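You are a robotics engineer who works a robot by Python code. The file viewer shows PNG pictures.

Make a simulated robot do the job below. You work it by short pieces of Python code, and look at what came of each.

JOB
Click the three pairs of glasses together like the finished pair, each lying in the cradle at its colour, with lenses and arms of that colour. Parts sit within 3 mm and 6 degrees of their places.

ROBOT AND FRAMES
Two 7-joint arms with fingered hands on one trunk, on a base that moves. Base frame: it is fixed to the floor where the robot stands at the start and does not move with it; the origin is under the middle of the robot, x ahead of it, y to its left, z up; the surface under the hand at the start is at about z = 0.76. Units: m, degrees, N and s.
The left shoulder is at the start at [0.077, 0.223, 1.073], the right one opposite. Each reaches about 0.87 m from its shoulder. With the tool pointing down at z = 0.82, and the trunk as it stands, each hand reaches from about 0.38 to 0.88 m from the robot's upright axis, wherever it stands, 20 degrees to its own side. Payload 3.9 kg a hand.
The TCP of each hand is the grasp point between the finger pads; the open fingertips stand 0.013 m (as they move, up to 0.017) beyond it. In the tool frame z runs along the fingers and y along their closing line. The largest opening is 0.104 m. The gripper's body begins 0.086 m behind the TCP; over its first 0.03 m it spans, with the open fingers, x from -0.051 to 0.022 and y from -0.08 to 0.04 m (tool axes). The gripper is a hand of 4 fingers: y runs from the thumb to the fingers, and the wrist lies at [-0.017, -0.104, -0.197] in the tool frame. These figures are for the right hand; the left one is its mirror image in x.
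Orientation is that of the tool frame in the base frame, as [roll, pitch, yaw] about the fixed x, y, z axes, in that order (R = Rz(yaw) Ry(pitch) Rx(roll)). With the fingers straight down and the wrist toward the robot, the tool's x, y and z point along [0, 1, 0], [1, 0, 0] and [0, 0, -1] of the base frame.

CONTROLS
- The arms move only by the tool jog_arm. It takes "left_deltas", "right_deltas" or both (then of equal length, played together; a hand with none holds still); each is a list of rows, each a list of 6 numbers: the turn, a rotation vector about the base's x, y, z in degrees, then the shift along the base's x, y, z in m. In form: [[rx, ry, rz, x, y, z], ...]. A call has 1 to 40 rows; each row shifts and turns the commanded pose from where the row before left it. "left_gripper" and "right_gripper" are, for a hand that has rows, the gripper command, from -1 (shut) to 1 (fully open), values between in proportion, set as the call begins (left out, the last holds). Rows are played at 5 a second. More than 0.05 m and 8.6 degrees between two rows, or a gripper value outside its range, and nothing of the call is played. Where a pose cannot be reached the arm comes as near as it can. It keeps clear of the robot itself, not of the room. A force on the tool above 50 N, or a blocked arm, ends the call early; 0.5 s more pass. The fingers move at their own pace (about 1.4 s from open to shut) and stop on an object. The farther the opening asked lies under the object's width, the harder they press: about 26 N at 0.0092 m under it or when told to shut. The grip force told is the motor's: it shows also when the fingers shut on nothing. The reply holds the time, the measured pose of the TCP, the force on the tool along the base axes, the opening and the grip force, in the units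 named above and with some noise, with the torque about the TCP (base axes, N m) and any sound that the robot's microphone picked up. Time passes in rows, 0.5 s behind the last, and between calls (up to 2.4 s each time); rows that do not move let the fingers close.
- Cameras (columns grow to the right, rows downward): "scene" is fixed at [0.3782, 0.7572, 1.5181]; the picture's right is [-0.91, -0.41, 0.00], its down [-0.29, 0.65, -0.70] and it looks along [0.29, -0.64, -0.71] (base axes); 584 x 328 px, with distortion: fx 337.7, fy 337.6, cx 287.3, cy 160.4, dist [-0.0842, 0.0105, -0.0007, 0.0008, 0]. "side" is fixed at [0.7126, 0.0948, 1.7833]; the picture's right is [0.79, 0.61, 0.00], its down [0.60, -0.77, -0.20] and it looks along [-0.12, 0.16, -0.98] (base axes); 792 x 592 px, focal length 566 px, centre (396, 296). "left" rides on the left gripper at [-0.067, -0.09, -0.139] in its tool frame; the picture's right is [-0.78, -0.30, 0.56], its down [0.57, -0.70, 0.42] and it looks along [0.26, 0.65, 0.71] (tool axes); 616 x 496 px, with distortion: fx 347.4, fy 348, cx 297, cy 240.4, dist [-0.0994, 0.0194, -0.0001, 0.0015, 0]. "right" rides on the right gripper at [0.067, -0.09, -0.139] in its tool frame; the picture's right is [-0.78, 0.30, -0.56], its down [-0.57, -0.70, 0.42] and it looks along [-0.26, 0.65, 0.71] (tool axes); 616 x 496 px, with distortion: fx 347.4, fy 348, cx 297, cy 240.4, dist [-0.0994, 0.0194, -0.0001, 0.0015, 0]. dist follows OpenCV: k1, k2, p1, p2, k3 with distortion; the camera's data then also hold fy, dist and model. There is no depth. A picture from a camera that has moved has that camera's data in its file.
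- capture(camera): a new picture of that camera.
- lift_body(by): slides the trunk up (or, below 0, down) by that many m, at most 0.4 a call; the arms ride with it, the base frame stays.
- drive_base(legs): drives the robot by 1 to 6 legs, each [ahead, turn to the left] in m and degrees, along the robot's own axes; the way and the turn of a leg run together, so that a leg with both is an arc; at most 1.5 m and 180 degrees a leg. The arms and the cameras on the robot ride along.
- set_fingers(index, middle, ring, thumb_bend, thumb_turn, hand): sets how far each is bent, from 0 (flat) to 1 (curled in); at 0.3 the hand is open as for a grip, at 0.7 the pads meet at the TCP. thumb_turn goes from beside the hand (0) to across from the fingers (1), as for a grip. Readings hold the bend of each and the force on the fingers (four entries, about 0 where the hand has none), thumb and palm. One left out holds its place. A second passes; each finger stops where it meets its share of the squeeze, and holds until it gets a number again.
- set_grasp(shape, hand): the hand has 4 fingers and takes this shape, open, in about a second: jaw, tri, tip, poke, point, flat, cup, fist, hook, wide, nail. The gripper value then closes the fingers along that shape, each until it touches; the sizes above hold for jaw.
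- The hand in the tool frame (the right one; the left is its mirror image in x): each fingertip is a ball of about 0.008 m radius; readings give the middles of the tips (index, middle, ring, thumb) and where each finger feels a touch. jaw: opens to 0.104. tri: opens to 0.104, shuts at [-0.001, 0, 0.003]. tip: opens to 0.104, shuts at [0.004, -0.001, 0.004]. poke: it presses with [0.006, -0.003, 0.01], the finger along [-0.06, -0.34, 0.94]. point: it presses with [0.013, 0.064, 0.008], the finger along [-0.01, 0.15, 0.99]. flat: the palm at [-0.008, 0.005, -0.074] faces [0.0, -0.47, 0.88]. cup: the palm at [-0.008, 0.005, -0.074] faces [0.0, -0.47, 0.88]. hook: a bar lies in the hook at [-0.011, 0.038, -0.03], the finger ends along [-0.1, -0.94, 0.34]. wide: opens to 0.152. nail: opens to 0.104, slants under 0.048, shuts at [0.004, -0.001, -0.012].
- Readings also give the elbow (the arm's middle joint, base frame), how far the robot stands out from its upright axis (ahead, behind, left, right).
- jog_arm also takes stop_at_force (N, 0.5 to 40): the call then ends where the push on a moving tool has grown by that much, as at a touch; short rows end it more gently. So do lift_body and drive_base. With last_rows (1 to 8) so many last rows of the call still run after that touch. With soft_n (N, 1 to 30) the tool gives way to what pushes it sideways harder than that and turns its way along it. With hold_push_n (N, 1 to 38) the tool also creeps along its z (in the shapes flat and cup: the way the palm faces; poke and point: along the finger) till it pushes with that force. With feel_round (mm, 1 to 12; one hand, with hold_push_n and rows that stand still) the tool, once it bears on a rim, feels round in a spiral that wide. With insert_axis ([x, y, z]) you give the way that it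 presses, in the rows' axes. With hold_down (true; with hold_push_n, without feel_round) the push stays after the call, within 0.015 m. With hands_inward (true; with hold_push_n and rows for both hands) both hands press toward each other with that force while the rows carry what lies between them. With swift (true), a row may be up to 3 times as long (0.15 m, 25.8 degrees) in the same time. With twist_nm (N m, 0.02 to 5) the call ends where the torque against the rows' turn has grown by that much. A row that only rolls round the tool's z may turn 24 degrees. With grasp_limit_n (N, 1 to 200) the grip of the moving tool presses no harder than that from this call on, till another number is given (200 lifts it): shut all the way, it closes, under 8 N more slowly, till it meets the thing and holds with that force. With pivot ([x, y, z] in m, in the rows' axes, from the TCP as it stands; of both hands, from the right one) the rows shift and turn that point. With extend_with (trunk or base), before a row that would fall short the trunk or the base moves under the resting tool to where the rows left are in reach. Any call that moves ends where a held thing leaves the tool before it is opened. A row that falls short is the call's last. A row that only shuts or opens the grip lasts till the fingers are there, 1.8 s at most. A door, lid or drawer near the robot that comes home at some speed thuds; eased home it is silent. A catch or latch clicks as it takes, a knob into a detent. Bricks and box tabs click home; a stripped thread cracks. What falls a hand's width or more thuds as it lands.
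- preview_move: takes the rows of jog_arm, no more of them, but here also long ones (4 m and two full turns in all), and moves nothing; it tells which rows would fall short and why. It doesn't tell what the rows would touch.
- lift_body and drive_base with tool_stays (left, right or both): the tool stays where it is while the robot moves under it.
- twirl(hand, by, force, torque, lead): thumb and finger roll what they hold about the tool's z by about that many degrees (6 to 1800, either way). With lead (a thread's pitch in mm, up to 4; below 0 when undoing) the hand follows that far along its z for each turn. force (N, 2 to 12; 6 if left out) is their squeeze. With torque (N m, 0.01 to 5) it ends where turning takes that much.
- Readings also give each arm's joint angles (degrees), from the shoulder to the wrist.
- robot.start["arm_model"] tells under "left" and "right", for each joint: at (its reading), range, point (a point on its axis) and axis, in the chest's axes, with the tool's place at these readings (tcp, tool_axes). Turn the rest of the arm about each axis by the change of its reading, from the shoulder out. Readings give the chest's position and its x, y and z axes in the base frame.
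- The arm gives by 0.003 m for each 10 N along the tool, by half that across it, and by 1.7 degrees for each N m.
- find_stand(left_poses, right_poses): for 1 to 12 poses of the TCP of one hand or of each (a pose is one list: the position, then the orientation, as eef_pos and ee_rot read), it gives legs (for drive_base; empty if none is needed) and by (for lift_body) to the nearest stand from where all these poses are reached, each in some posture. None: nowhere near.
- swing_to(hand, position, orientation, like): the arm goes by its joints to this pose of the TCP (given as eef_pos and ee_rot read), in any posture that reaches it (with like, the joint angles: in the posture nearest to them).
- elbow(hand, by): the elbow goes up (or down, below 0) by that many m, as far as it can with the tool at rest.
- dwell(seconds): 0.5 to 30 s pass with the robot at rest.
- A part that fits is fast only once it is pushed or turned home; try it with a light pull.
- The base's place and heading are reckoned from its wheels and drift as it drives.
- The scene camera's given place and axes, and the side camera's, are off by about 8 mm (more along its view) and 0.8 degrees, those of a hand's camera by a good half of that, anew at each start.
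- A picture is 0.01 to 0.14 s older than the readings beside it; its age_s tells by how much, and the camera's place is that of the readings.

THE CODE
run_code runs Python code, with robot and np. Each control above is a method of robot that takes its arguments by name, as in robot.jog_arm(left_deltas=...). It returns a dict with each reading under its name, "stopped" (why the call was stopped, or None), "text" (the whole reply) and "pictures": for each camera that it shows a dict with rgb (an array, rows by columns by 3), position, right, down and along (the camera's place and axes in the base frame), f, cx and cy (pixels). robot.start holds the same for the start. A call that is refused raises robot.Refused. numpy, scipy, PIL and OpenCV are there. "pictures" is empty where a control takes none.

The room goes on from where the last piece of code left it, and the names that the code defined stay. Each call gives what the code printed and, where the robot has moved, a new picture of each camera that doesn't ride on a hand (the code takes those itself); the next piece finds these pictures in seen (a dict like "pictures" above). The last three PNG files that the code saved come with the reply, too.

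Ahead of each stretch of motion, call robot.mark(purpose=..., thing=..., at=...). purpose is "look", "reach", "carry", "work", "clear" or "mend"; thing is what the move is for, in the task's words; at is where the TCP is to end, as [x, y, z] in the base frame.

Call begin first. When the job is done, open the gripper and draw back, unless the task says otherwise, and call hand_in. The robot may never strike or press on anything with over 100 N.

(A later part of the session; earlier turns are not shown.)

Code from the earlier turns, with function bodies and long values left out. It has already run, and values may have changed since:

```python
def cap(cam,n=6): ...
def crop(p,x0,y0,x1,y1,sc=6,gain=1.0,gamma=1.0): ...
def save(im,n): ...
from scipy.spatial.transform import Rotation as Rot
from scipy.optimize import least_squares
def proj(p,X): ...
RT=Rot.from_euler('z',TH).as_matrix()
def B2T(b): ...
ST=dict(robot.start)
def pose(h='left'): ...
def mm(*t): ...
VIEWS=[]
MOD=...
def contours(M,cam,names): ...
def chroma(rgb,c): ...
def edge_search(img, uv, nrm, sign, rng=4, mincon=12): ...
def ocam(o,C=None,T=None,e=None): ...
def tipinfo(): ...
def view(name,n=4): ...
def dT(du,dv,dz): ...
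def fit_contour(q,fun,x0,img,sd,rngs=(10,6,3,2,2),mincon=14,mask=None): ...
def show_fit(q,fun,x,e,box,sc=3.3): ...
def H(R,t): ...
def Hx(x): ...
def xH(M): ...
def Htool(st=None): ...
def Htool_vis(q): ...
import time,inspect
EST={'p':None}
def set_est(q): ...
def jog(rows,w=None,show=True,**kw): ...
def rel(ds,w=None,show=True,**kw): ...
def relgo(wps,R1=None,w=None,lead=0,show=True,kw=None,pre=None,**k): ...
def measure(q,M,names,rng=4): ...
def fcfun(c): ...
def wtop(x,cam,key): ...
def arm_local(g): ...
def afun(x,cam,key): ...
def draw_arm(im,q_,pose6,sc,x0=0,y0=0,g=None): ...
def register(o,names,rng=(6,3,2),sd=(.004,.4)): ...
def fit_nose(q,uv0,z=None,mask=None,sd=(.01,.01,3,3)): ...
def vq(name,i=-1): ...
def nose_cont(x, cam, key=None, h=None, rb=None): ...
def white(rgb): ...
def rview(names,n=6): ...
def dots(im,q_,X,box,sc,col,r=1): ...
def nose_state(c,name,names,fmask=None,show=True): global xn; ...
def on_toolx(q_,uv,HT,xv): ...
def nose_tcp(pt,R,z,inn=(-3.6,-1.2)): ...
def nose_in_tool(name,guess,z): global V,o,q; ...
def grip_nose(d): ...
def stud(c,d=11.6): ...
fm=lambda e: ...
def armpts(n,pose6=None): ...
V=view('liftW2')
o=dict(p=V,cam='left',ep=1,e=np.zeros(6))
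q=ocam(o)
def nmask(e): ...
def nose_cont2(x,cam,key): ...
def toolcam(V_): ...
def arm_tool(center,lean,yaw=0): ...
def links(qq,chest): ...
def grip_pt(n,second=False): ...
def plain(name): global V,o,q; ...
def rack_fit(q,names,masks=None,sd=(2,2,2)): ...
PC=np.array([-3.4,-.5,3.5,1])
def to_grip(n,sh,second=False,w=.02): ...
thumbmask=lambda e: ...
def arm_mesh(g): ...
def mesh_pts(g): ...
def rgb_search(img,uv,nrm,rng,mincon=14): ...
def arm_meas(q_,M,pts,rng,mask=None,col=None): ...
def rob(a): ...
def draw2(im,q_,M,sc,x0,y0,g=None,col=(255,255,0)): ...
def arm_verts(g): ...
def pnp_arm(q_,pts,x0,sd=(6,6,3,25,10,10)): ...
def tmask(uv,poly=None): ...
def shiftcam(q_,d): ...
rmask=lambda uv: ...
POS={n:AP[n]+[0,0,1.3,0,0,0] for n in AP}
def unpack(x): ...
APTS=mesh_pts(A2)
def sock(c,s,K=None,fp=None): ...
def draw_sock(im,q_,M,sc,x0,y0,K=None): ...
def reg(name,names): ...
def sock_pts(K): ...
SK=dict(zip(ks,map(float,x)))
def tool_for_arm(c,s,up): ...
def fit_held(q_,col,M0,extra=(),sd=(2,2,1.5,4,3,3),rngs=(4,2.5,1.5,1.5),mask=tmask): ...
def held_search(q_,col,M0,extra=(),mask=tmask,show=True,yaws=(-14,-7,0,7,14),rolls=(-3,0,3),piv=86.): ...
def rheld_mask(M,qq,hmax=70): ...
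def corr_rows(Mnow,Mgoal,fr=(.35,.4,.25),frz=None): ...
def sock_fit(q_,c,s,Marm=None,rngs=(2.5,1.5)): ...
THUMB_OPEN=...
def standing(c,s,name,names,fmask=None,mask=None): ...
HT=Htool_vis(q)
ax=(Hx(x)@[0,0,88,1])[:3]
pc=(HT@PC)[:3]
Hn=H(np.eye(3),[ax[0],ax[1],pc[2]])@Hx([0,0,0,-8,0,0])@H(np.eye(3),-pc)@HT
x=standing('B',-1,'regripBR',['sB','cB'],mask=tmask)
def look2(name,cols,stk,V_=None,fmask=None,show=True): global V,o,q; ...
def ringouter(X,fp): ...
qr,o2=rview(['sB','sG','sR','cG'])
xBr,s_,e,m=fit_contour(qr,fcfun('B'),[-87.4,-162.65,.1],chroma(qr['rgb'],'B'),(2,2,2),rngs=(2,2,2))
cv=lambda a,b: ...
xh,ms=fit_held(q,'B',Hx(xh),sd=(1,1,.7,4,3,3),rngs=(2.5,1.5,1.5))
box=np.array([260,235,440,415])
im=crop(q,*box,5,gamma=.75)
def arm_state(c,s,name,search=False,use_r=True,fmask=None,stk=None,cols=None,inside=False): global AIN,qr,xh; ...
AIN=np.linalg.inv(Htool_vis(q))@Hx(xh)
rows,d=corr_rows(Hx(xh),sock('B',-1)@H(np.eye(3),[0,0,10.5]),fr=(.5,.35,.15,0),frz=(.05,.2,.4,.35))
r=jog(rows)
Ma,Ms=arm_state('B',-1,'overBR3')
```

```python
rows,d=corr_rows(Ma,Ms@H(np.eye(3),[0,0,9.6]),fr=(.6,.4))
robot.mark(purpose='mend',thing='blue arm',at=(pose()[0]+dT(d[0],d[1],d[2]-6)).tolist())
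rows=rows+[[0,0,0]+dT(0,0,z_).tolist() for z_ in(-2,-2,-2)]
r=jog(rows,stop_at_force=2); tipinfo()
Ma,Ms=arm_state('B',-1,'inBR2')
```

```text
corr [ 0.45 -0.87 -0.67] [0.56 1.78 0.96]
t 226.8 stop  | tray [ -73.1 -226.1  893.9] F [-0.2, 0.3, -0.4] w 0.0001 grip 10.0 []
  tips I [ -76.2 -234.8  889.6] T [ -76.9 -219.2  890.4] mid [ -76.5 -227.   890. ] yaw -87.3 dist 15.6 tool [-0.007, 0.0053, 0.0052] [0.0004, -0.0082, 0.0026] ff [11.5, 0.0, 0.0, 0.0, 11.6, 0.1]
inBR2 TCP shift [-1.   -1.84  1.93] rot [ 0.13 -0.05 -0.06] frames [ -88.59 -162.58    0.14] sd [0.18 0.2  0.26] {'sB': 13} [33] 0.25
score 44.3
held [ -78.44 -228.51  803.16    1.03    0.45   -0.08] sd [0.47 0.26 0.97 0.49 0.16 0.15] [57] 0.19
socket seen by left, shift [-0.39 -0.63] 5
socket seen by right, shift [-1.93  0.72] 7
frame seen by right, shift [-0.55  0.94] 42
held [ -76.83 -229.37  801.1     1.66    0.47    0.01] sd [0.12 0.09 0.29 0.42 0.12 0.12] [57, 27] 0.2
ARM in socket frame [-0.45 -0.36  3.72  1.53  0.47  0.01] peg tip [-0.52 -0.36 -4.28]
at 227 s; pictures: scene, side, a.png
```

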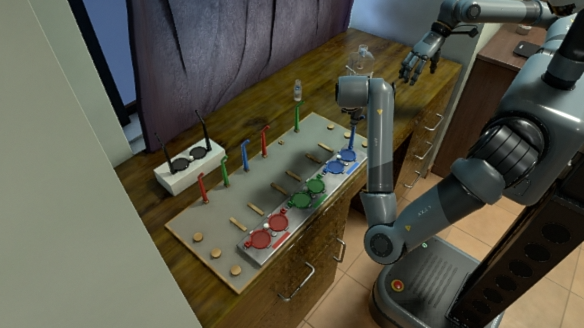

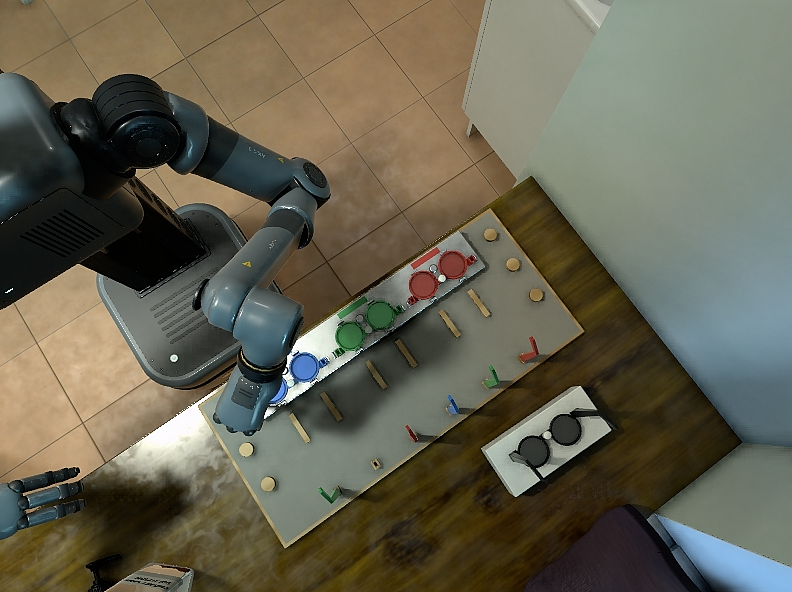

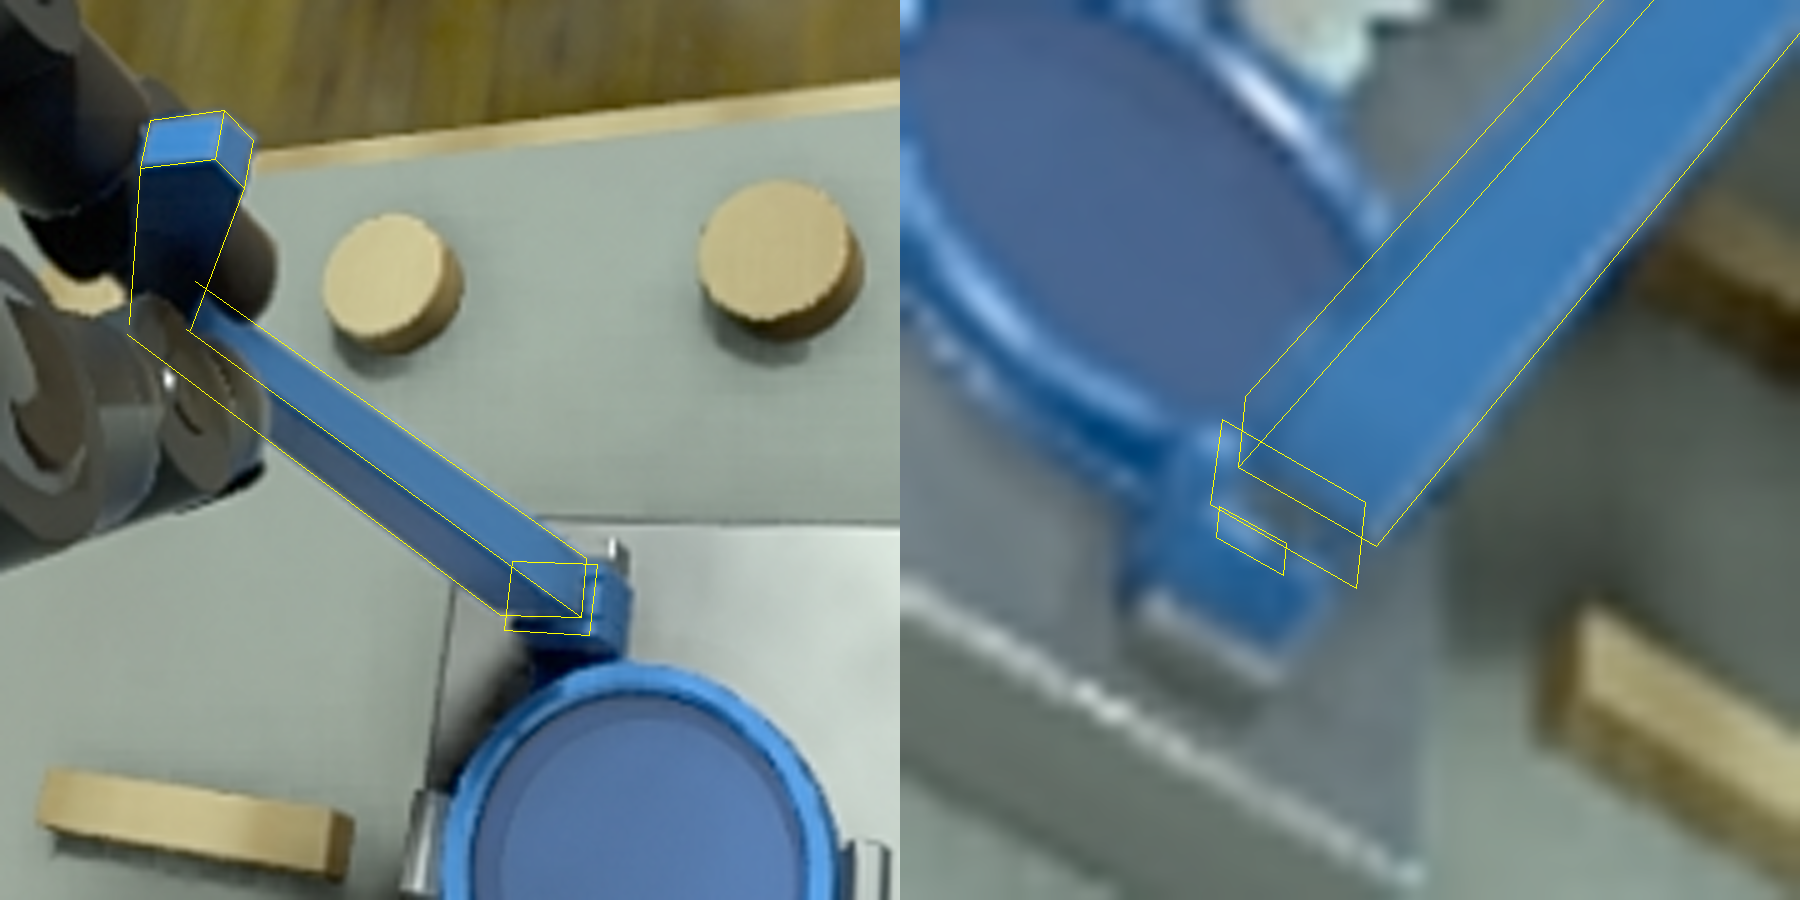

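```python
robot.mark(purpose='work',thing='blue arm',at=(pose()[0]+dT(0,0,-4)).tolist())
r=jog([[0,0,-1.8]+dT(0,0,-1.2).tolist()]+[[0,0,0]+dT(0,0,-1.3).tolist()]*7,stop_at_force=5); tipinfo()
Ma,Ms=arm_state('B',-1,'inBR3',inside=True)
```

```text
t 228.7 stop stopped in row 7 (left hand): the force on the tool changed by as much | tray [ -74.5 -228.4  889.7] F [1.0, -0.3, 2.0] w 0.0001 grip 9.4 ['heard: snap']
  tips I [ -77.9 -237.   885.4] T [ -78.2 -221.4  886.2] mid [ -78.1 -229.2  885.8] yaw -89.0 dist 15.6 tool [-0.007, 0.0053, 0.0052] [0.0004, -0.0082, 0.0026] ff [12.4, 0.0, 0.0, 0.1, 12.0, 0.1]
inBR3 TCP shift [-0.12  0.24  1.04] rot [ 0.03 -0.06  0.03] frames [ -88.66 -162.47    0.18] sd [0.18 0.2  0.27] {'sB': 14} [33] 0.24
score 44.4
held [ -78.47 -228.31  798.27   -0.57    0.26    0.3 ] sd [0.43 0.26 0.93 0.48 0.15 0.16] [58] 0.22
held [ -78.11 -228.51  797.45   -0.32    0.37    0.39] sd [0.24 0.16 0.45 0.43 0.1  0.12] [59] 0.22
ARM in socket frame [-1.71  0.38  0.07 -0.5   0.37  0.39] peg tip [-1.76  0.44 -7.93]
at 229 s; pictures: scene, side, a.png
```

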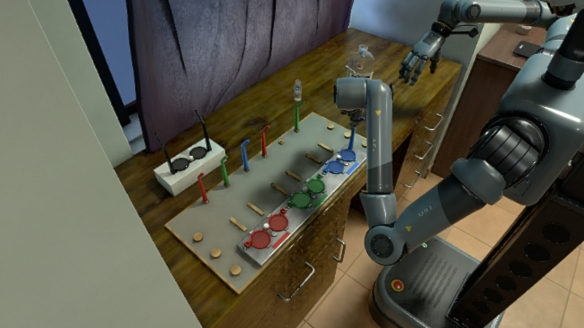

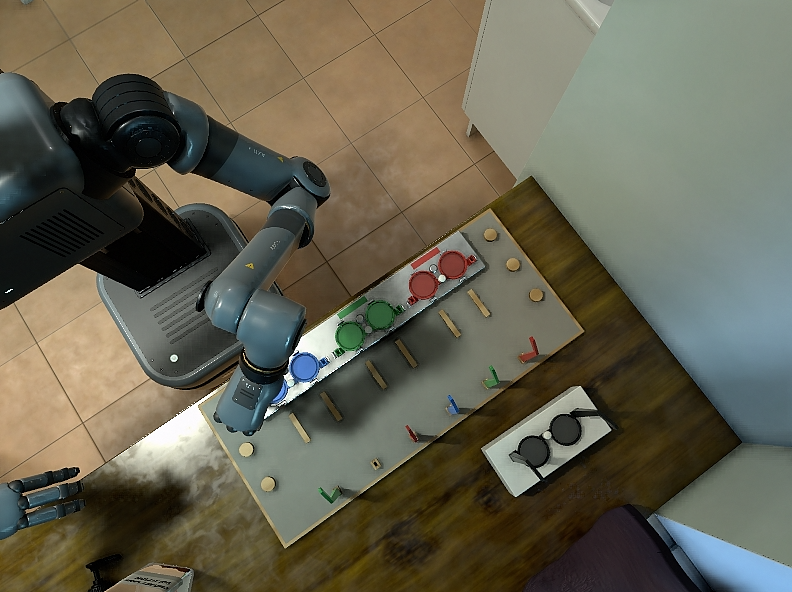

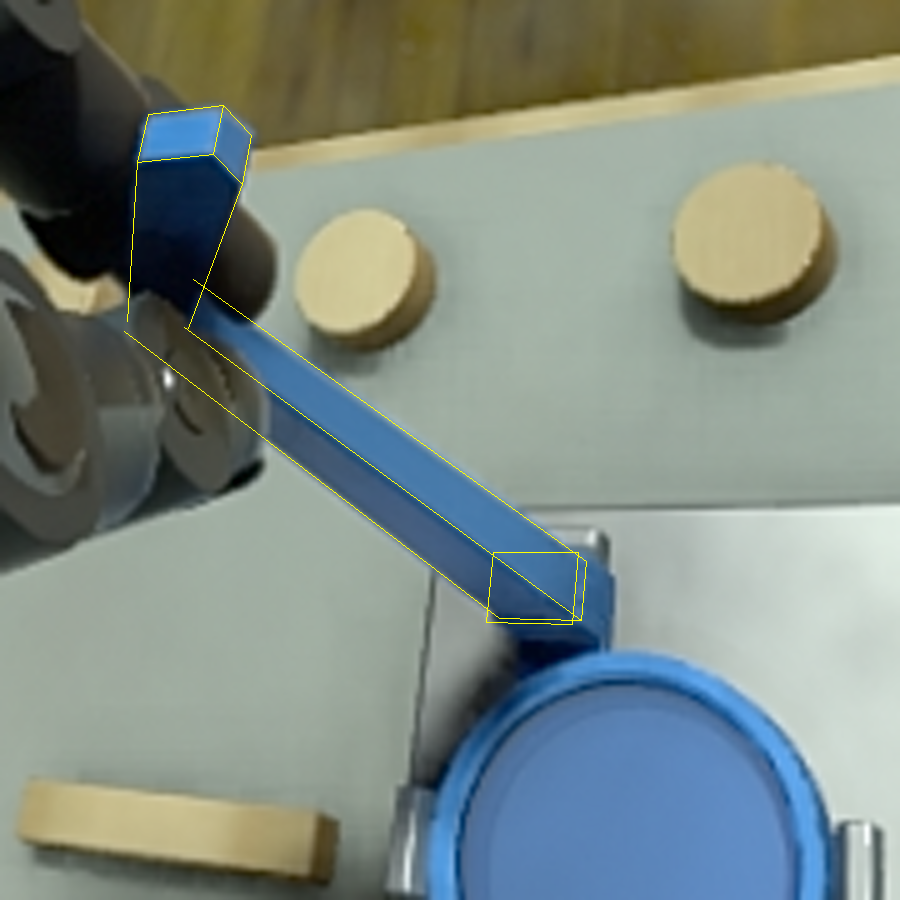

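```python
AIN0=AIN.copy(); PIV=(np.linalg.inv(AIN0)@PC)[:3]; print('pinch in arm frame',np.round(PIV,2),'AIN0',np.round(xH(AIN0),2))
Htl=np.linalg.inv(AIN0)   # tool in arm frame
PCA=np.array([0,0,88.]); PC2=np.r_[(AIN0@[*PCA,1])[:3],1]; print('pinch in tool',PC2)
def grasp_tool(lean=0,second=False):
    """tool in the arm's frame"""
    gp=np.array([-10.6,0,107.3]) if second else np.array([0,0,87.])
    return H(np.eye(3),gp)@Hx([0,0,0,0,-lean,0])@H(np.eye(3),-PCA)@Hx([0,0,0,0,.4,0])@Htl
def arm_pose_rack(n): return Hx([POS[n][0],POS[n][1],POS[n][2],POS[n][3]*.5,0,0])
def hover_pose(n,lean,second,up):
    Ht=H(np.eye(3),[0,0,up])@arm_pose_rack(n)@grasp_tool(lean,second); return mm(*Ht[:3,3]),RT@Ht[:3,:3]
tp,tR=hover_pose('B3',0,False,36); print(B2T(tp)*1000, np.round(np.degrees(Rot.from_matrix(tR@pose()[1].T).as_rotvec()),1))
robot.mark(purpose='clear',thing='blue arm',at=(pose()[0]+dT(20,0,15)).tolist())
r=rel([(0,0,0),(0,0,1),(5,0,4),(14,0,10)],w=.02)
robot.mark(purpose='reach',thing='blue arm',at=tp.tolist())
r=relgo([mm(-10,-190,932),mm(100,25,936),tp+dT(0,0,16),tp],tR,vmax=.04,blend=.03)
print('elbow',B2T(ST['left_elbow'])*1000)
def rack_fit(q_,names,mask=None,sd=(2,2,2)):
    x=np.zeros(3); X=APTS[0]
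    for rng in (6,3,2,1.5):
        ms=[arm_meas(q_,H(np.eye(3),x)@Hx(POS[n]),APTS,rng,mask,n[0]) for n in names]
        def f(x):
            a=[]
            for n,(e,nr,ok) in zip(names,ms):
                M=H(np.eye(3),x)@Hx(POS[n])
                if ok.any(): a.append(((proj(q_,X[ok]@M[:3,:3].T+M[:3,3])-e[ok])*nr[ok]).sum(1)/.5)
            return np.r_[rob(np.concatenate(a)),x/np.array(sd)]
        s=least_squares(f,x); x=s.x
    print('rack shift',np.round(x,2),np.round(np.sqrt(np.diag(np.linalg.inv(s.jac.T@s.jac))),2),[int(m[2].sum()) for m in ms],round(float(np.median(np.abs(s.fun)))*.5,2))
    box=np.array([230,130,480,400]); im=crop(q_,*box,3.6,gamma=.75)
    for n in names: draw2(im,q_,H(np.eye(3),x)@Hx(POS[n]),3.6,*box[:2])
    save(im,'a.png'); return x
plain('overB3'); sh=rack_fit(q,['B3','R4'],lambda uv:tmask(uv,THUMB_OPEN))
Rq=cap('right',6); save(crop(Rq,250,30,400,170,6,gamma=.7),'c.png')
```

```text
pinch in arm frame [-0.27 -0.66 89.91] AIN0 [   0.65  -11.85   92.6    29.82   -1.54 -172.84]
pinch in tool [-2.7665 -1.1672  5.3171  1.    ]
[122.3392  41.1078 906.9469] [-0.4  0.1  0.6]
t 230.8 stop  | tray [ -55.6 -227.6  902.9] F [0.3, 0.8, -0.2] w 0.0195 grip 0.0 []
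t 233.7 stop  | tray [123.4  42.9 902.5] F [0.8, -0.7, 0.7] w 0.0195 grip 0.1 []
  miss [ 1.1  1.8 -4.4] rows 12 joints [47.6, 45.9, 2.3, 64.1, 78.3, -97.2, -52.2]
elbow [-237.1965   62.0623  978.8   ]
rack shift [ 2.26 -0.14 -3.31] [0.17 0.16 0.29] [60, 59] 0.34
at 234 s; pictures: scene, side, a.png, c.png
```

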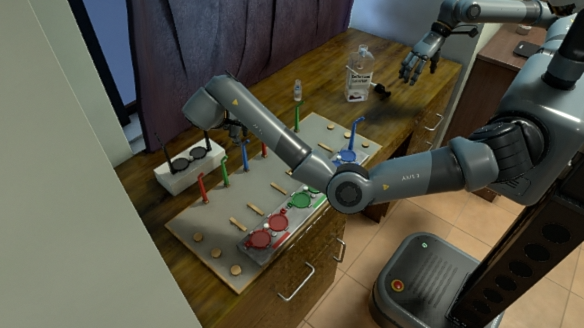

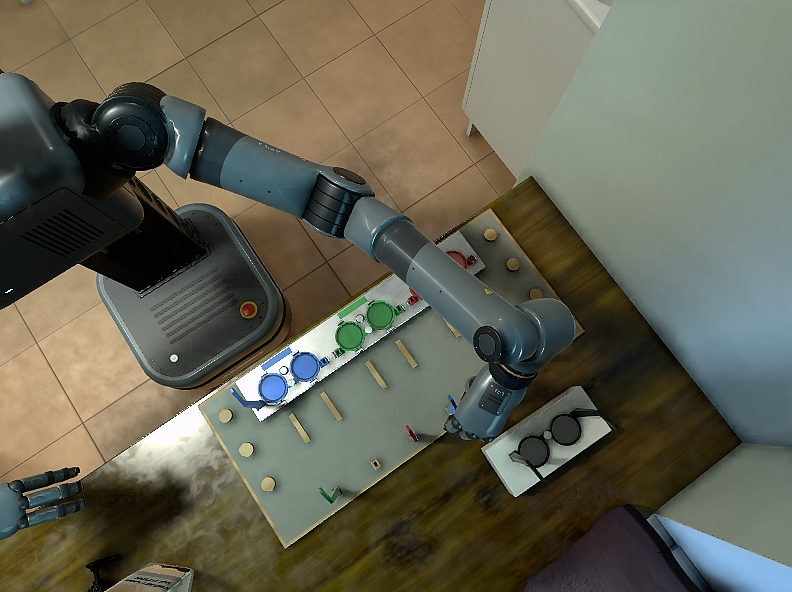

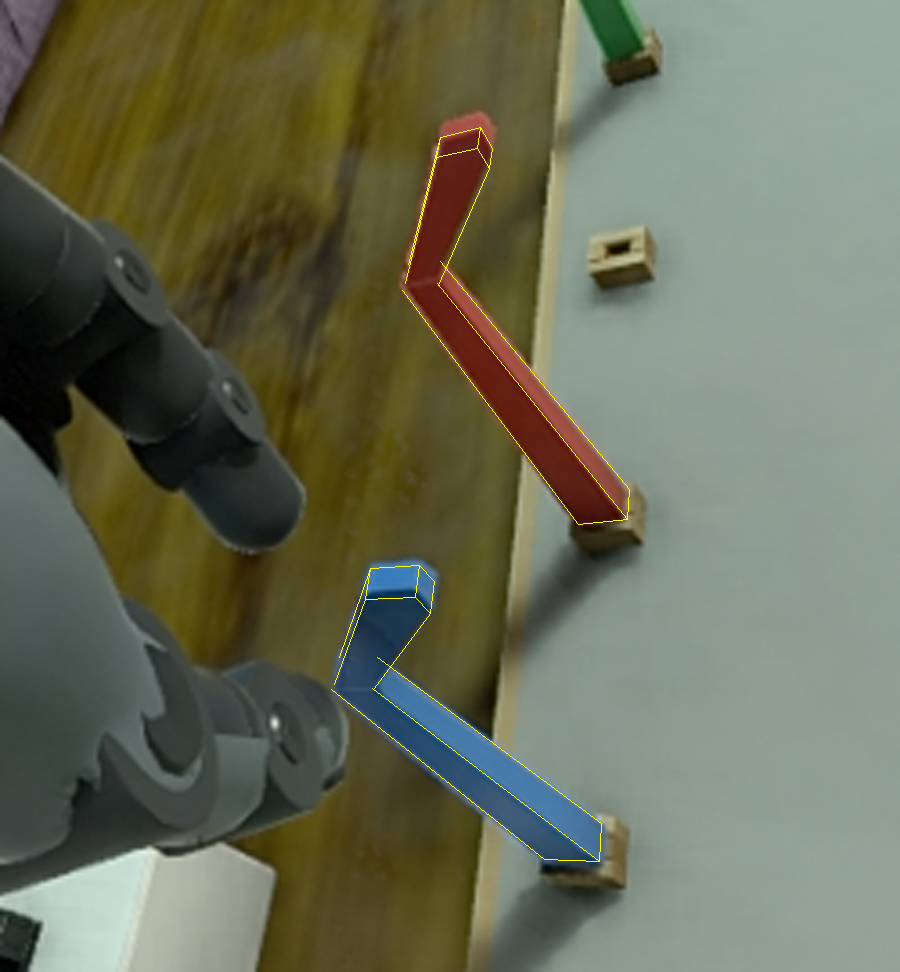

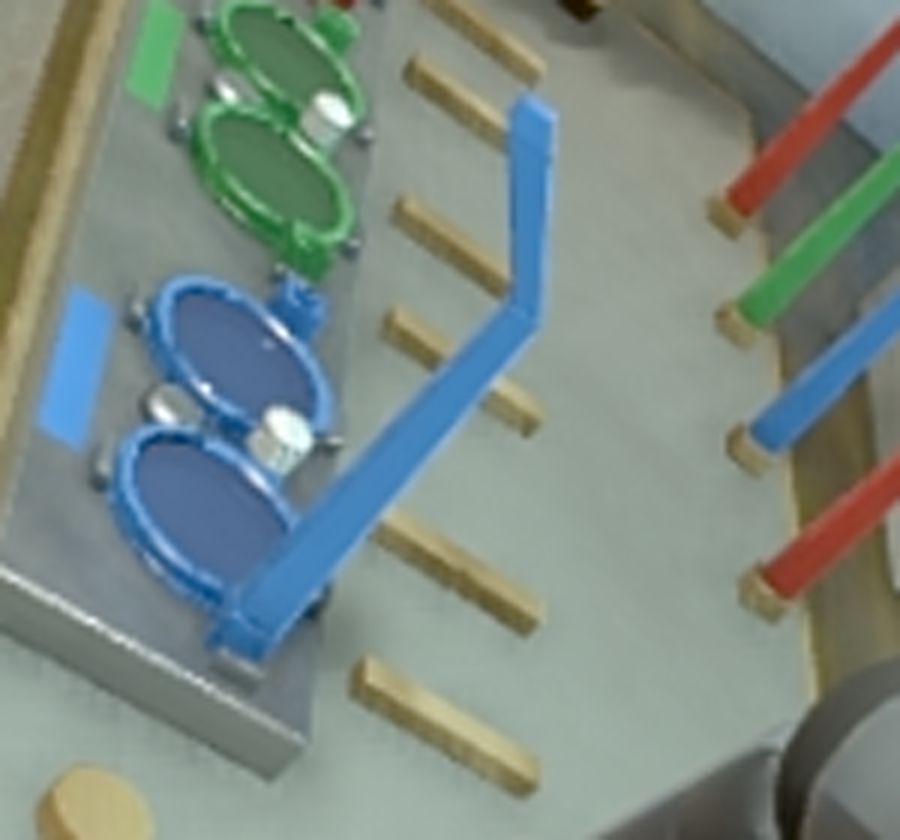

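```python
def rack_fit(q_,names,mask=None,sd=(2,2,2)):
    X=APTS[0]; best=None
    for xs in ([0,0,0],[0,0,2.5],[0,0,-2.5],[0,2,0],[0,-2,0],[2,0,0],[-2,0,0],[0,0,5]):
        x=np.array(xs,float)
        for rng in (3,2,1.5):
            ms=[arm_meas(q_,H(np.eye(3),x)@Hx(POS[n]),APTS,rng,mask,n[0]) for n in names]
            def f(x):
                a=[]
                for n,(e,nr,ok) in zip(names,ms):
                    M=H(np.eye(3),x)@Hx(POS[n])
                    if ok.any(): a.append(((proj(q_,X[ok]@M[:3,:3].T+M[:3,3])-e[ok])*nr[ok]).sum(1)/.5)
                return np.r_[rob(np.concatenate(a)),x/np.array(sd)]
            s=least_squares(f,x); x=s.x
        sc=np.exp(-.5*s.fun[:-3]**2).sum()
        if best is None or sc>best[0]: best=(sc,x,s,[int(m[2].sum()) for m in ms])
    sc,x,s,ns=best
    print('rack shift',np.round(x,2),np.round(np.sqrt(np.diag(np.linalg.inv(s.jac.T@s.jac))),2),ns,round(float(np.median(np.abs(s.fun)))*.5,2))
    box=np.array([230,130,480,400]); im=crop(q_,*box,3.6,gamma=.75)
    for n in names: draw2(im,q_,H(np.eye(3),x)@Hx(POS[n]),3.6,*box[:2])
    save(im,'a.png'); return x
sh=rack_fit(q,['B3','R4'],lambda uv:tmask(uv,THUMB_OPEN))
```

```text
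rack shift [ 2.08  0.03 -2.89] [0.17 0.16 0.3 ] [61, 60] 0.4
at 234 s; pictures: a.png
```

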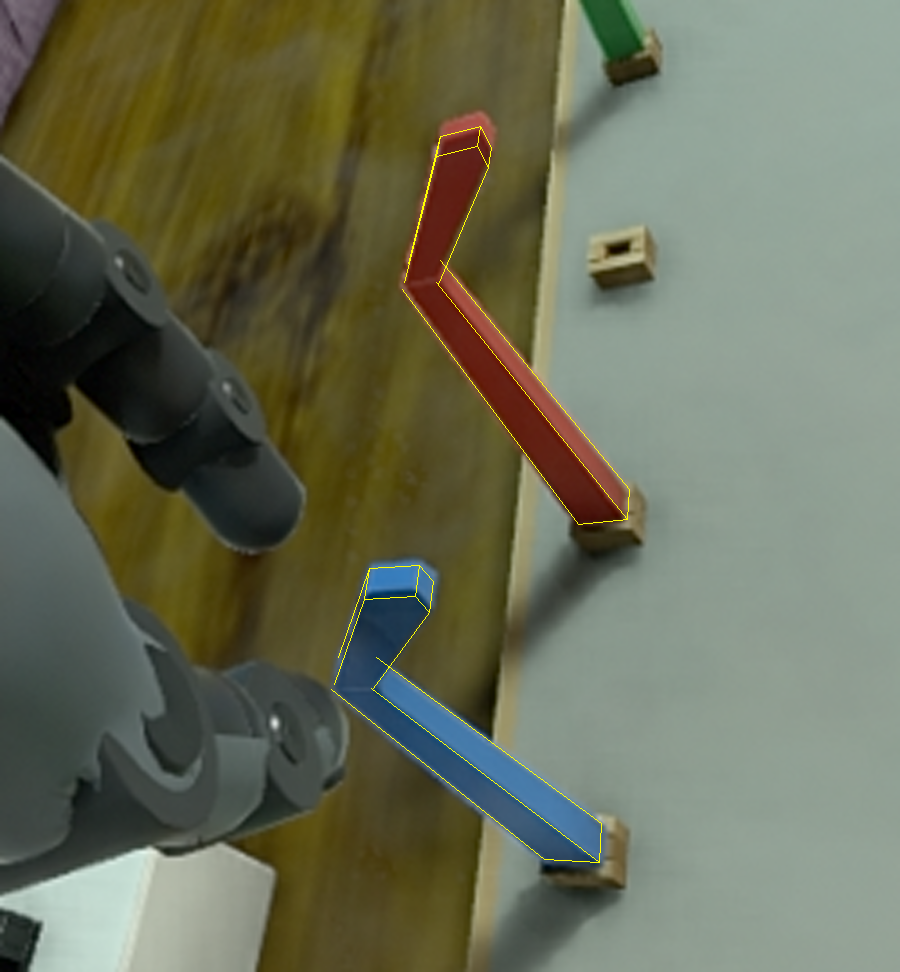

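```python
def rack_one(n,mask=None,sdz=1.3,M0=None):
    mask=mask or (lambda uv:tmask(uv,THUMB_OPEN)); import io,contextlib; best=None; X=APTS[0]
    for dy in (-4,0,4):
        for d in ([0,0,0],[1.5,0,0],[-1.5,0,0],[0,1.5,0],[0,-1.5,0]):
            with contextlib.redirect_stdout(io.StringIO()):
                x,ms=fit_held(q,n[0],Hx(np.r_[POS[n][:3]+d,POS[n][3]*.5+dy,0,0]),sd=(3,3,sdz,4,.6,.6),rngs=(4,2.5,1.5),mask=mask)
            M=Hx(x); e,nr,ok=ms[0]; a=((proj(q,X[ok]@M[:3,:3].T+M[:3,3])-e[ok])*nr[ok]).sum(1); sc=np.exp(-.5*(a/.4)**2).sum()
            if best is None or sc>best[0]: best=(sc,x,int(ok.sum()),np.median(np.abs(a)))
    x=best[1]; print(n,np.round(x,2),'shift',np.round(x[:3]-POS[n][:3],2),'score',round(best[0],1),best[2],round(best[3],2))
    box=np.array([250,230,440,400]); im=crop(q,*box,5.5,gamma=.75); draw2(im,q,Hx(x),5.5,*box[:2]); save(im,'a.png'); return Hx(x)
Mr4=rack_one('R4'); Mr=rack_one('B3')
```

```text
R4 [118.92 -38.37 778.82   1.11   0.24   0.93] shift [1.7  2.06 0.16] score 54.4 66 0.15
B3 [118.9   41.58 778.63   1.23   0.32   0.43] shift [ 0.04  1.52 -0.03] score 51.5 66 0.15
at 234 s; pictures: a.png
```

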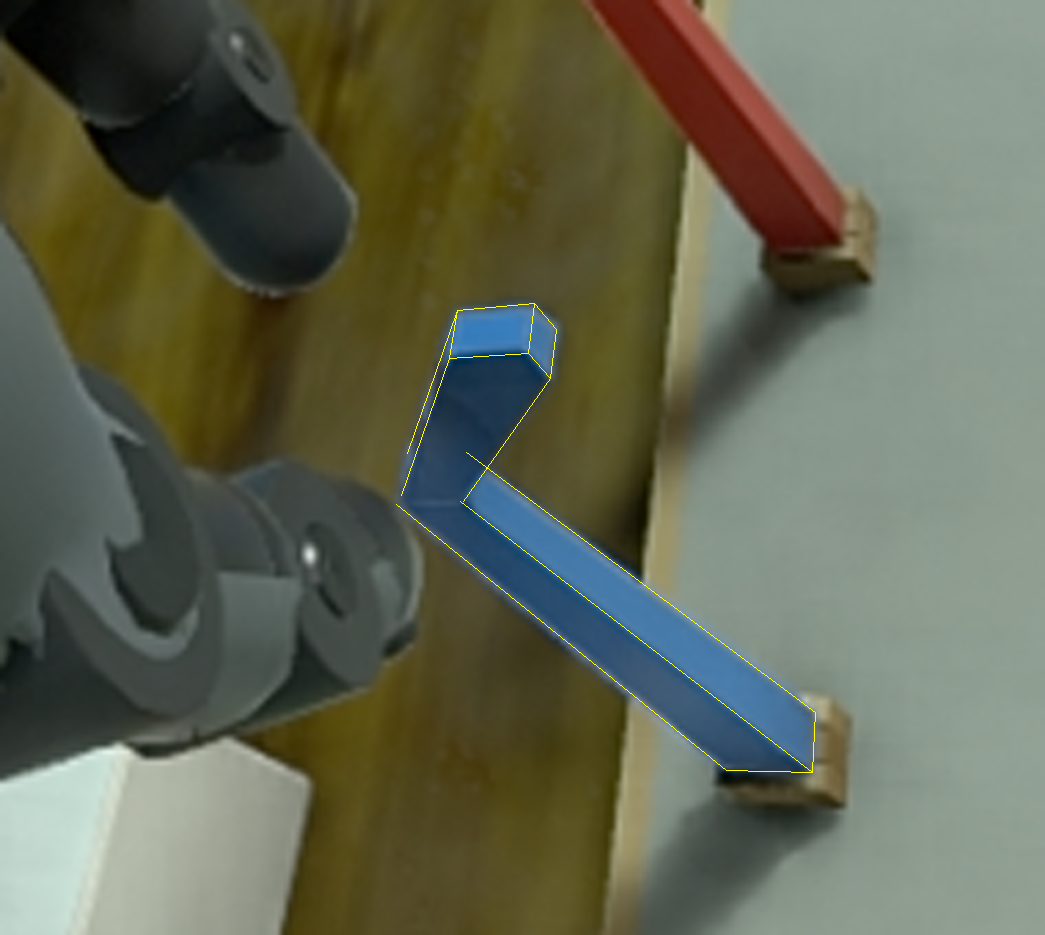

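```python
CN={'R':'red','G':'green','B':'blue'}
def gpt(second): return np.array([-10.6,0,107.3,1]) if second else np.array([0,0,87.,1])
def to_grip(n,Mr,second=False):
    off=(Mr@gpt(second))[:3]-(Htool()@PC2)[:3]; print('to grip',np.round(off,1))
    robot.mark(purpose='reach',thing=CN[n[0]]+' arm',at=(pose()[0]+dT(*off)).tolist())
    fr=np.array([.12,.24,.28,.22,.14]); fl=np.array([.5,.5,0,0,0])
    r=rel([(off[0]*a,off[1]*a,(off[2]+1)*b) for a,b in zip(fl,fr)])
    plain('at'+n); Mr=rack_one(n); off=(Mr@gpt(second))[:3]-(Htool()@PC2)[:3]; print('grip point - pinch',np.round(off,2)); return Mr,off
Mr,off=to_grip('B3',Mr)
```

```text
to grip [ -1.1  -0.9 -31.6]
t 235.0 stop  | tray [119.6  38.4 872.6] F [-0.4, 1.1, -0.5] w 0.0195 grip 0.1 []
B3 [118.13  39.81 777.76   1.54   0.47   0.46] shift [-0.73 -0.25 -0.9 ] score 47.8 57 0.15
grip point - pinch [ 2.18  1.81 -2.57]
at 235 s; pictures: scene, side, a.png
```

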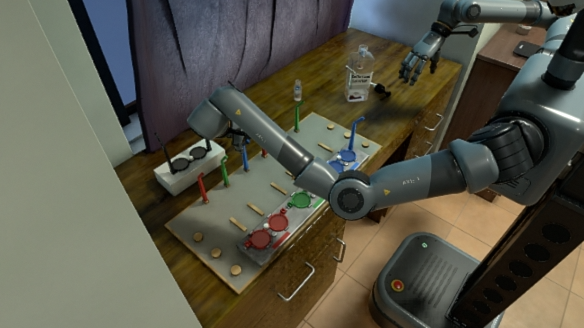

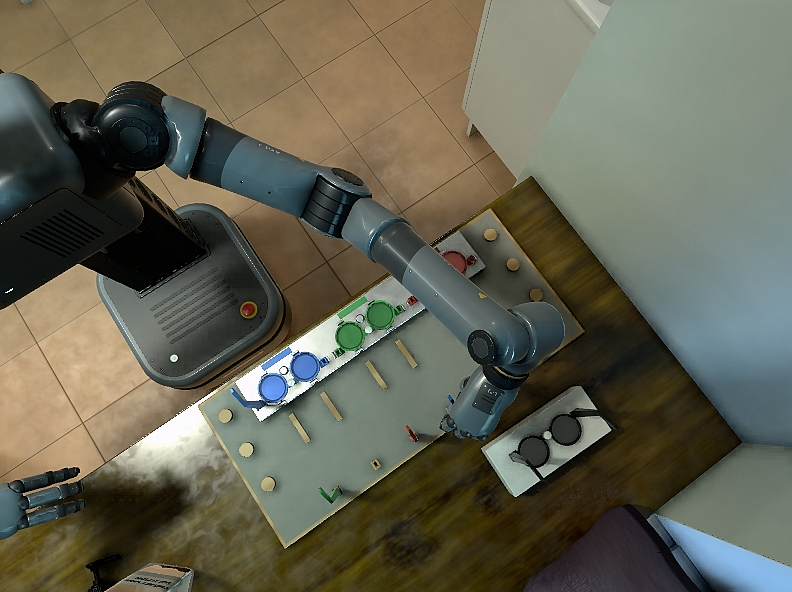

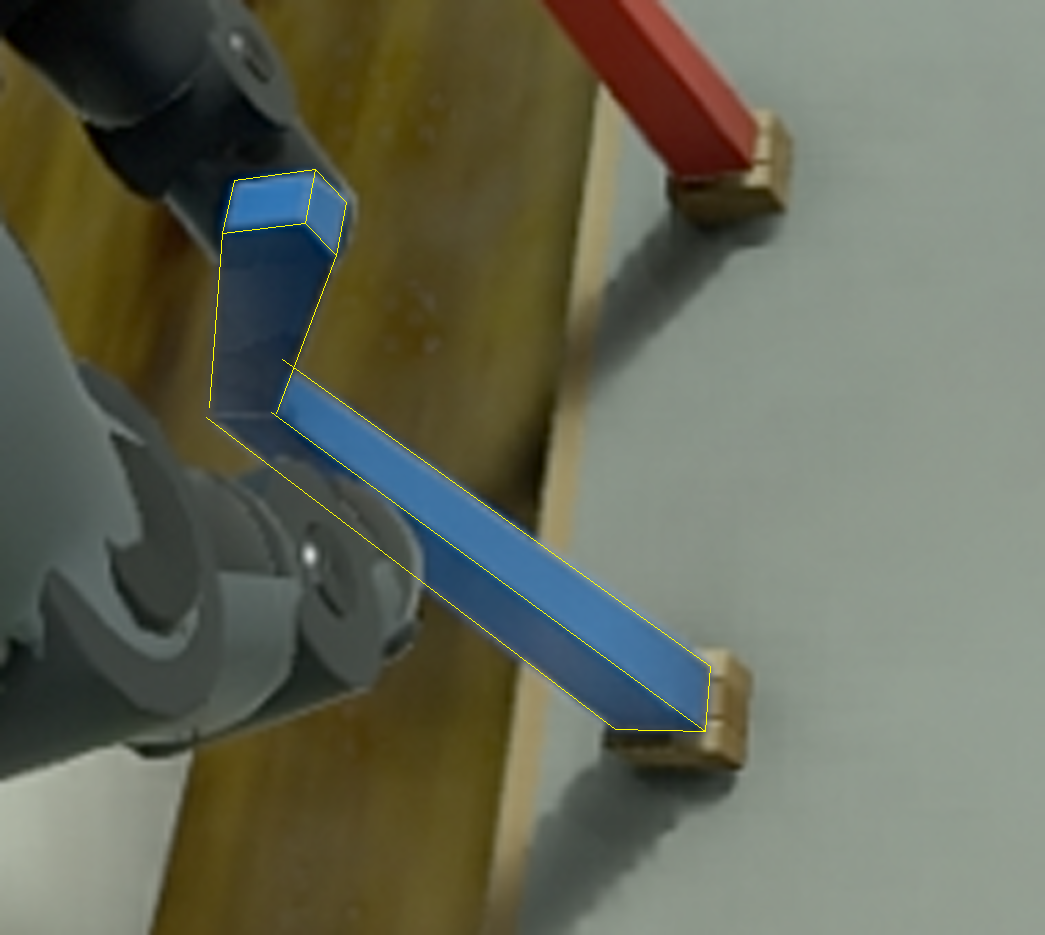

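```python
def grip_lift(n,off,c,s,lean=0,second=False):
    global AIN
    robot.mark(purpose='reach',thing=CN[n[0]]+' arm',at=(pose()[0]+dT(*off)).tolist())
    if np.linalg.norm(off)>1.2: rel([tuple(off)])
    r=rel([(0,0,0)]*2,w=0,grasp_limit_n=10); tipinfo(); ff=r['left_finger forces']
    if min(ff[0],ff[4])<4: print('NO GRIP'); plain('grip'+n); save(crop(q,250,230,440,400,5.5,gamma=.75),'a.png'); return False
    robot.mark(purpose='carry',thing=CN[n[0]]+' arm',at=mm(*(sock(c,s)@H(np.eye(3),[0,0,12])@grasp_tool(lean,second))[:3,3]).tolist())
    r=rel([(0,0,3),(0,0,6),(0,0,8),(0,0,7)]); tipinfo()
    plain('lift'+n); x,ms=held_search(q,n[0],Htool()@np.linalg.inv(grasp_tool(lean,second)),piv=107 if second else 86)
    AIN=np.linalg.inv(Htool())@Hx(x); print('pinch in arm frame',np.round((np.linalg.inv(AIN)@PC2)[:3],2))
    box=np.array([250,230,440,400]); im=crop(q,*box,5.5,gamma=.75); draw2(im,q,Hx(x),5.5,*box[:2]); save(im,'a.png'); return True
ok=grip_lift('B3',np.array([1.6,1.5,-2.]),'B',1)
```

```text
t 235.4 stop  | tray [122.4  43.6 871.2] F [-0.1, 0.3, 0.0] w 0.0195 grip 0.0 []
t 237.1 stop  | tray [122.4  43.7 870.9] F [0.1, 0.7, -1.0] w 0.0 grip 9.8 []
  tips I [119.   34.7 868.6] T [120.2  51.4 868. ] mid [119.6  43.  868.3] yaw -93.9 dist 16.8 tool [-0.0074, 0.0058, 0.0033] [0.002, -0.008, 0.0019] ff [8.7, 0.1, 0.0, 0.0, 8.6, 0.0]
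t 238.3 stop  | tray [124.   41.2 894.4] F [0.0, 0.6, 0.8] w 0.0 grip 10.1 []
  tips I [120.1  33.  891.3] T [120.8  49.3 889.5] mid [120.5  41.1 890.4] yaw -92.5 dist 16.4 tool [-0.0073, 0.0047, 0.004] [0.0016, -0.0091, 0.0038] ff [9.8, 0.0, 0.1, 0.1, 9.7, 0.1]
score 40.8
held [118.25  40.73 804.85  -1.47   1.62  -0.76] sd [0.44 0.28 0.96 0.58 0.18 0.14] [52] 0.22
pinch in arm frame [ 0.45 -1.64 84.31]
at 238 s; pictures: scene, side, a.png
```

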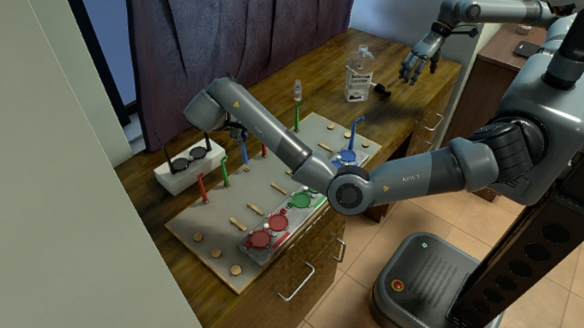

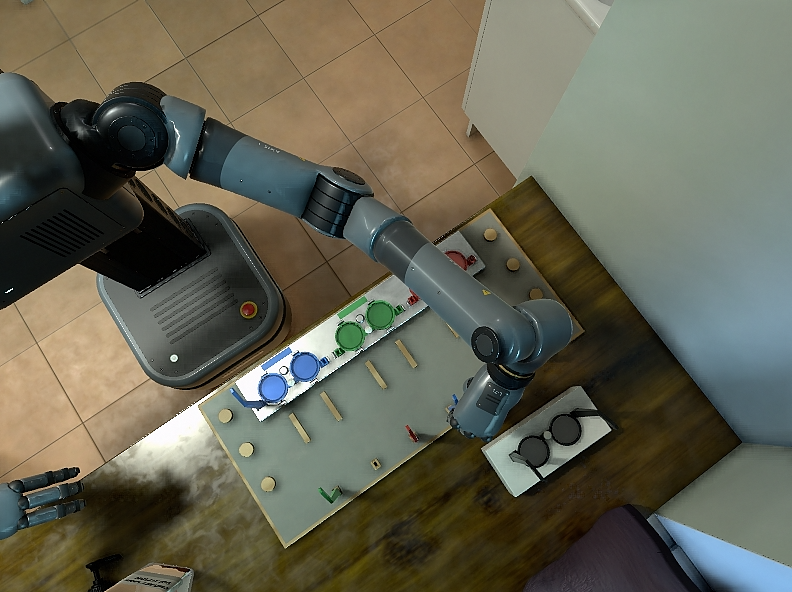

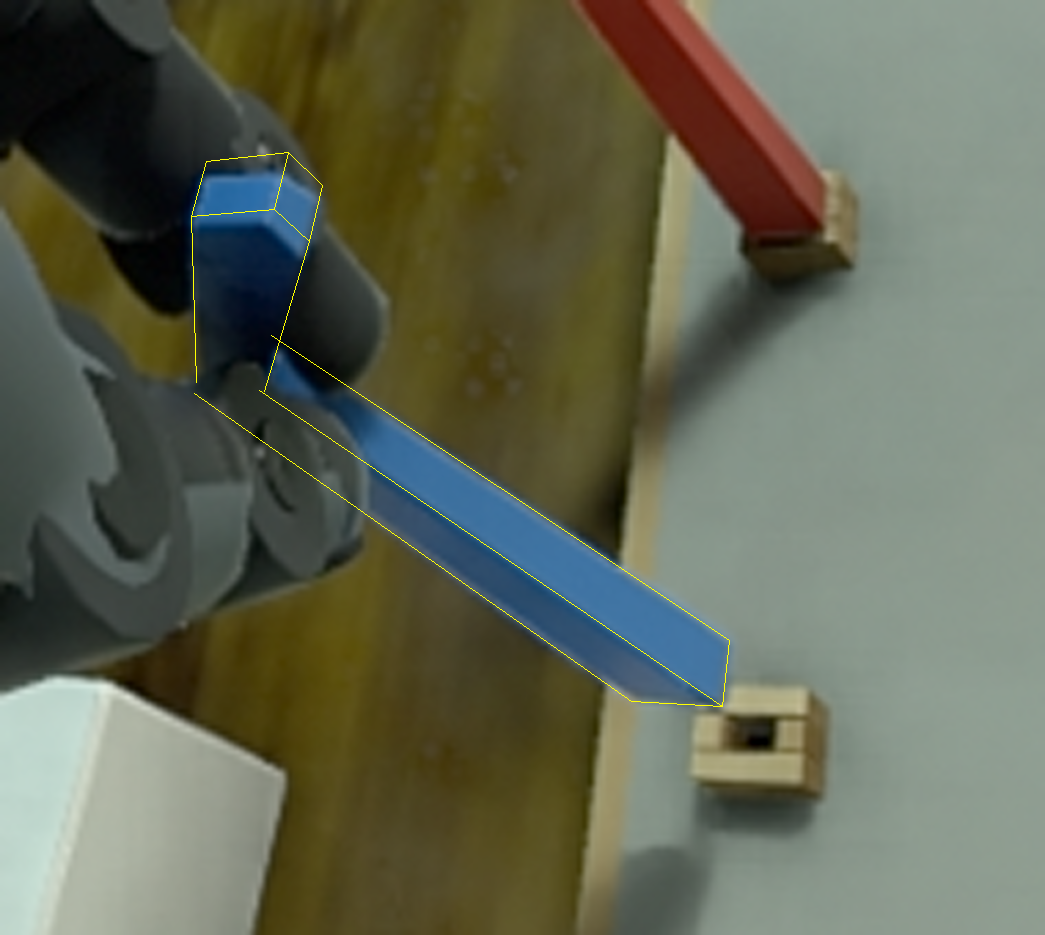

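```python
import io,contextlib
def held_search(q_,col,M0,extra=(),mask=tmask,show=True,yaws=(-12,-8,-4,0,4,8,12),rolls=(-2,0,2),piv=86.,dzs=(-2,0,2)):
    X=APTS[0]; Pv=H(np.eye(3),[0,0,piv]); Pi=np.linalg.inv(Pv); out=[]; wt=np.where(X[:,2]>115,2.,1.)
    for dy in yaws:
        for dr in rolls:
          for dz in dzs:
            with contextlib.redirect_stdout(io.StringIO()):
                try: x,ms=fit_held(q_,col,M0@Pv@Hx([0,0,dz,dy,0,dr])@Pi,sd=(4,4,1.5,6,4,4),rngs=(5,2.5,1.5),mask=mask)
                except Exception: continue
            M=Hx(x); e,nr,ok=ms[0]; a=((proj(q_,X[ok]@M[:3,:3].T+M[:3,3])-e[ok])*nr[ok]).sum(1); out.append(((np.exp(-.5*(a/.4)**2)*wt[ok]).sum(),x))
    out.sort(key=lambda t:-t[0]); print('scores',[round(t[0],1) for t in out[:4]],'yaws',[round(t[1][3],1) for t in out[:4]])
    return fit_held(q_,col,Hx(out[0][1]),extra,sd=(3,3,2,4,3,3),rngs=(2,1.5,1.5),mask=mask)
t0=time.time(); x,ms=held_search(q,'B',Htool()@np.linalg.inv(grasp_tool(0,False)),rolls=(0,)); print(time.time()-t0)
AIN=np.linalg.inv(Htool())@Hx(x); print('pinch in arm frame',np.round((np.linalg.inv(AIN)@PC2)[:3],2))
box=np.array([250,230,440,400]); im=crop(q,*box,5.5,gamma=.75); draw2(im,q,Hx(x),5.5,*box[:2]); save(im,'a.png')
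```

```text
scores [np.float64(49.4), np.float64(49.4), np.float64(46.3), np.float64(46.2)] yaws [np.float64(-3.5), np.float64(-3.6), np.float64(-0.9), np.float64(-0.7)]
held [118.91  40.06 803.01  -3.64   1.96  -0.76] sd [0.41 0.25 0.87 0.48 0.17 0.14] [58] 0.27
4.867830276489258
pinch in arm frame [-0.8  -0.93 86.13]
at 238 s; pictures: a.png
```

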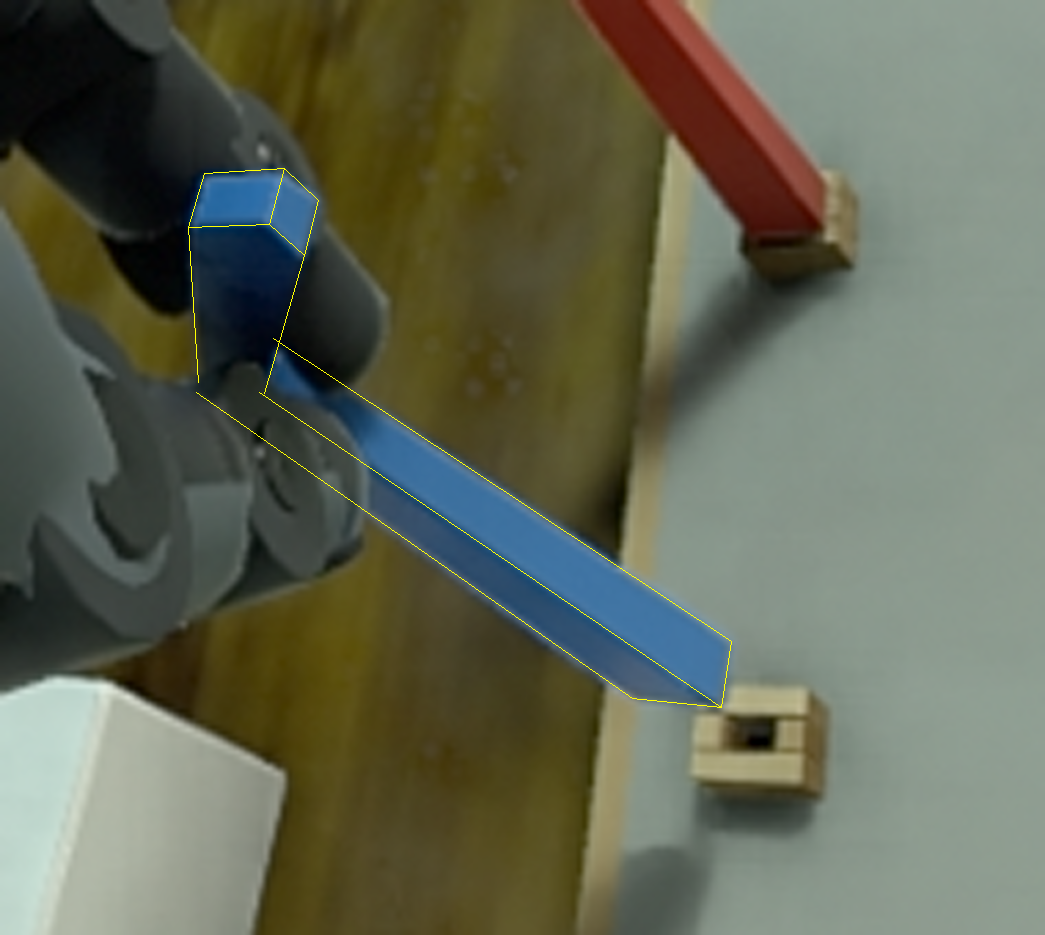

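```python
def carry_arm(c,s,wps,up=15,cols=None,stk=None):
    tp,tR=tool_for_arm(c,s,up); EST['p']=pose()[0]
    r=relgo([mm(*w_) for w_ in wps]+[tp],tR,vmax=.028,rspan=(.1,.85)); tipinfo(); print('elbow',np.round(B2T(ST['left_elbow'])*1000))
    return arm_state(c,s,'over%s%d'%(c,s),search=True,cols=cols,stk=stk)
SK['du']=11.6; SK['z']=797.7
MOD['cBa']=-.3
Ma,Ms=carry_arm('B',1,[(65,8,914),(-45,-85,916)])
save(crop(q,0,0,616,496,1.6,gamma=.75),'b.png')
```

```text
t 241.3 stop  | tray [-74.9 -96.7 904.1] F [0.1, -0.5, 1.5] w 0.0 grip 10.0 []
  miss [-0.1 -0.8 -0.1] rows 13 joints [7.3, 38.2, 14.6, 134.7, 76.9, -96.9, -17.8]
  tips I [ -78.2 -105.   900.8] T [-80.1 -89.8 901.2] mid [-79.2 -97.4 901. ] yaw -82.7 dist 15.4 tool [-0.0073, 0.0047, 0.004] [-0.0005, -0.0089, 0.0018] ff [11.0, 0.1, 0.0, 0.1, 10.9, 0.0]
elbow [-397.   73.  861.]
overB1 TCP shift [-2.7   0.91  2.56] rot [ 0.07 -0.01 -0.02] frames [ -88.55 -162.38   -1.11] sd [0.15 0.22 0.21] {'sB': 24} [48] 0.24
scores [np.float64(53.1), np.float64(52.9), np.float64(52.8), np.float64(52.8)] yaws [np.float64(5.1), np.float64(5.5), np.float64(5.6), np.float64(5.4)]
held [-79.56 -96.52 813.18   5.55   0.64   0.4 ] sd [0.52 0.24 0.94 0.5  0.18 0.17] [55] 0.21
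socket seen by left, shift [-1.04 -0.89] 11
socket seen by right, shift [-2.06  1.29] 22
frame seen by right, shift [-1.45  1.92] 40
held [-78.21 -97.11 811.35   5.98   0.78   0.6 ] sd [0.13 0.09 0.21 0.44 0.1  0.11] [54, 32] 0.2
ARM in socket frame [-1.82 -0.36 13.65  7.09  0.78  0.6 ] peg tip [-1.93 -0.29  5.65]
at 241 s; pictures: scene, side, a.png, b.png
```

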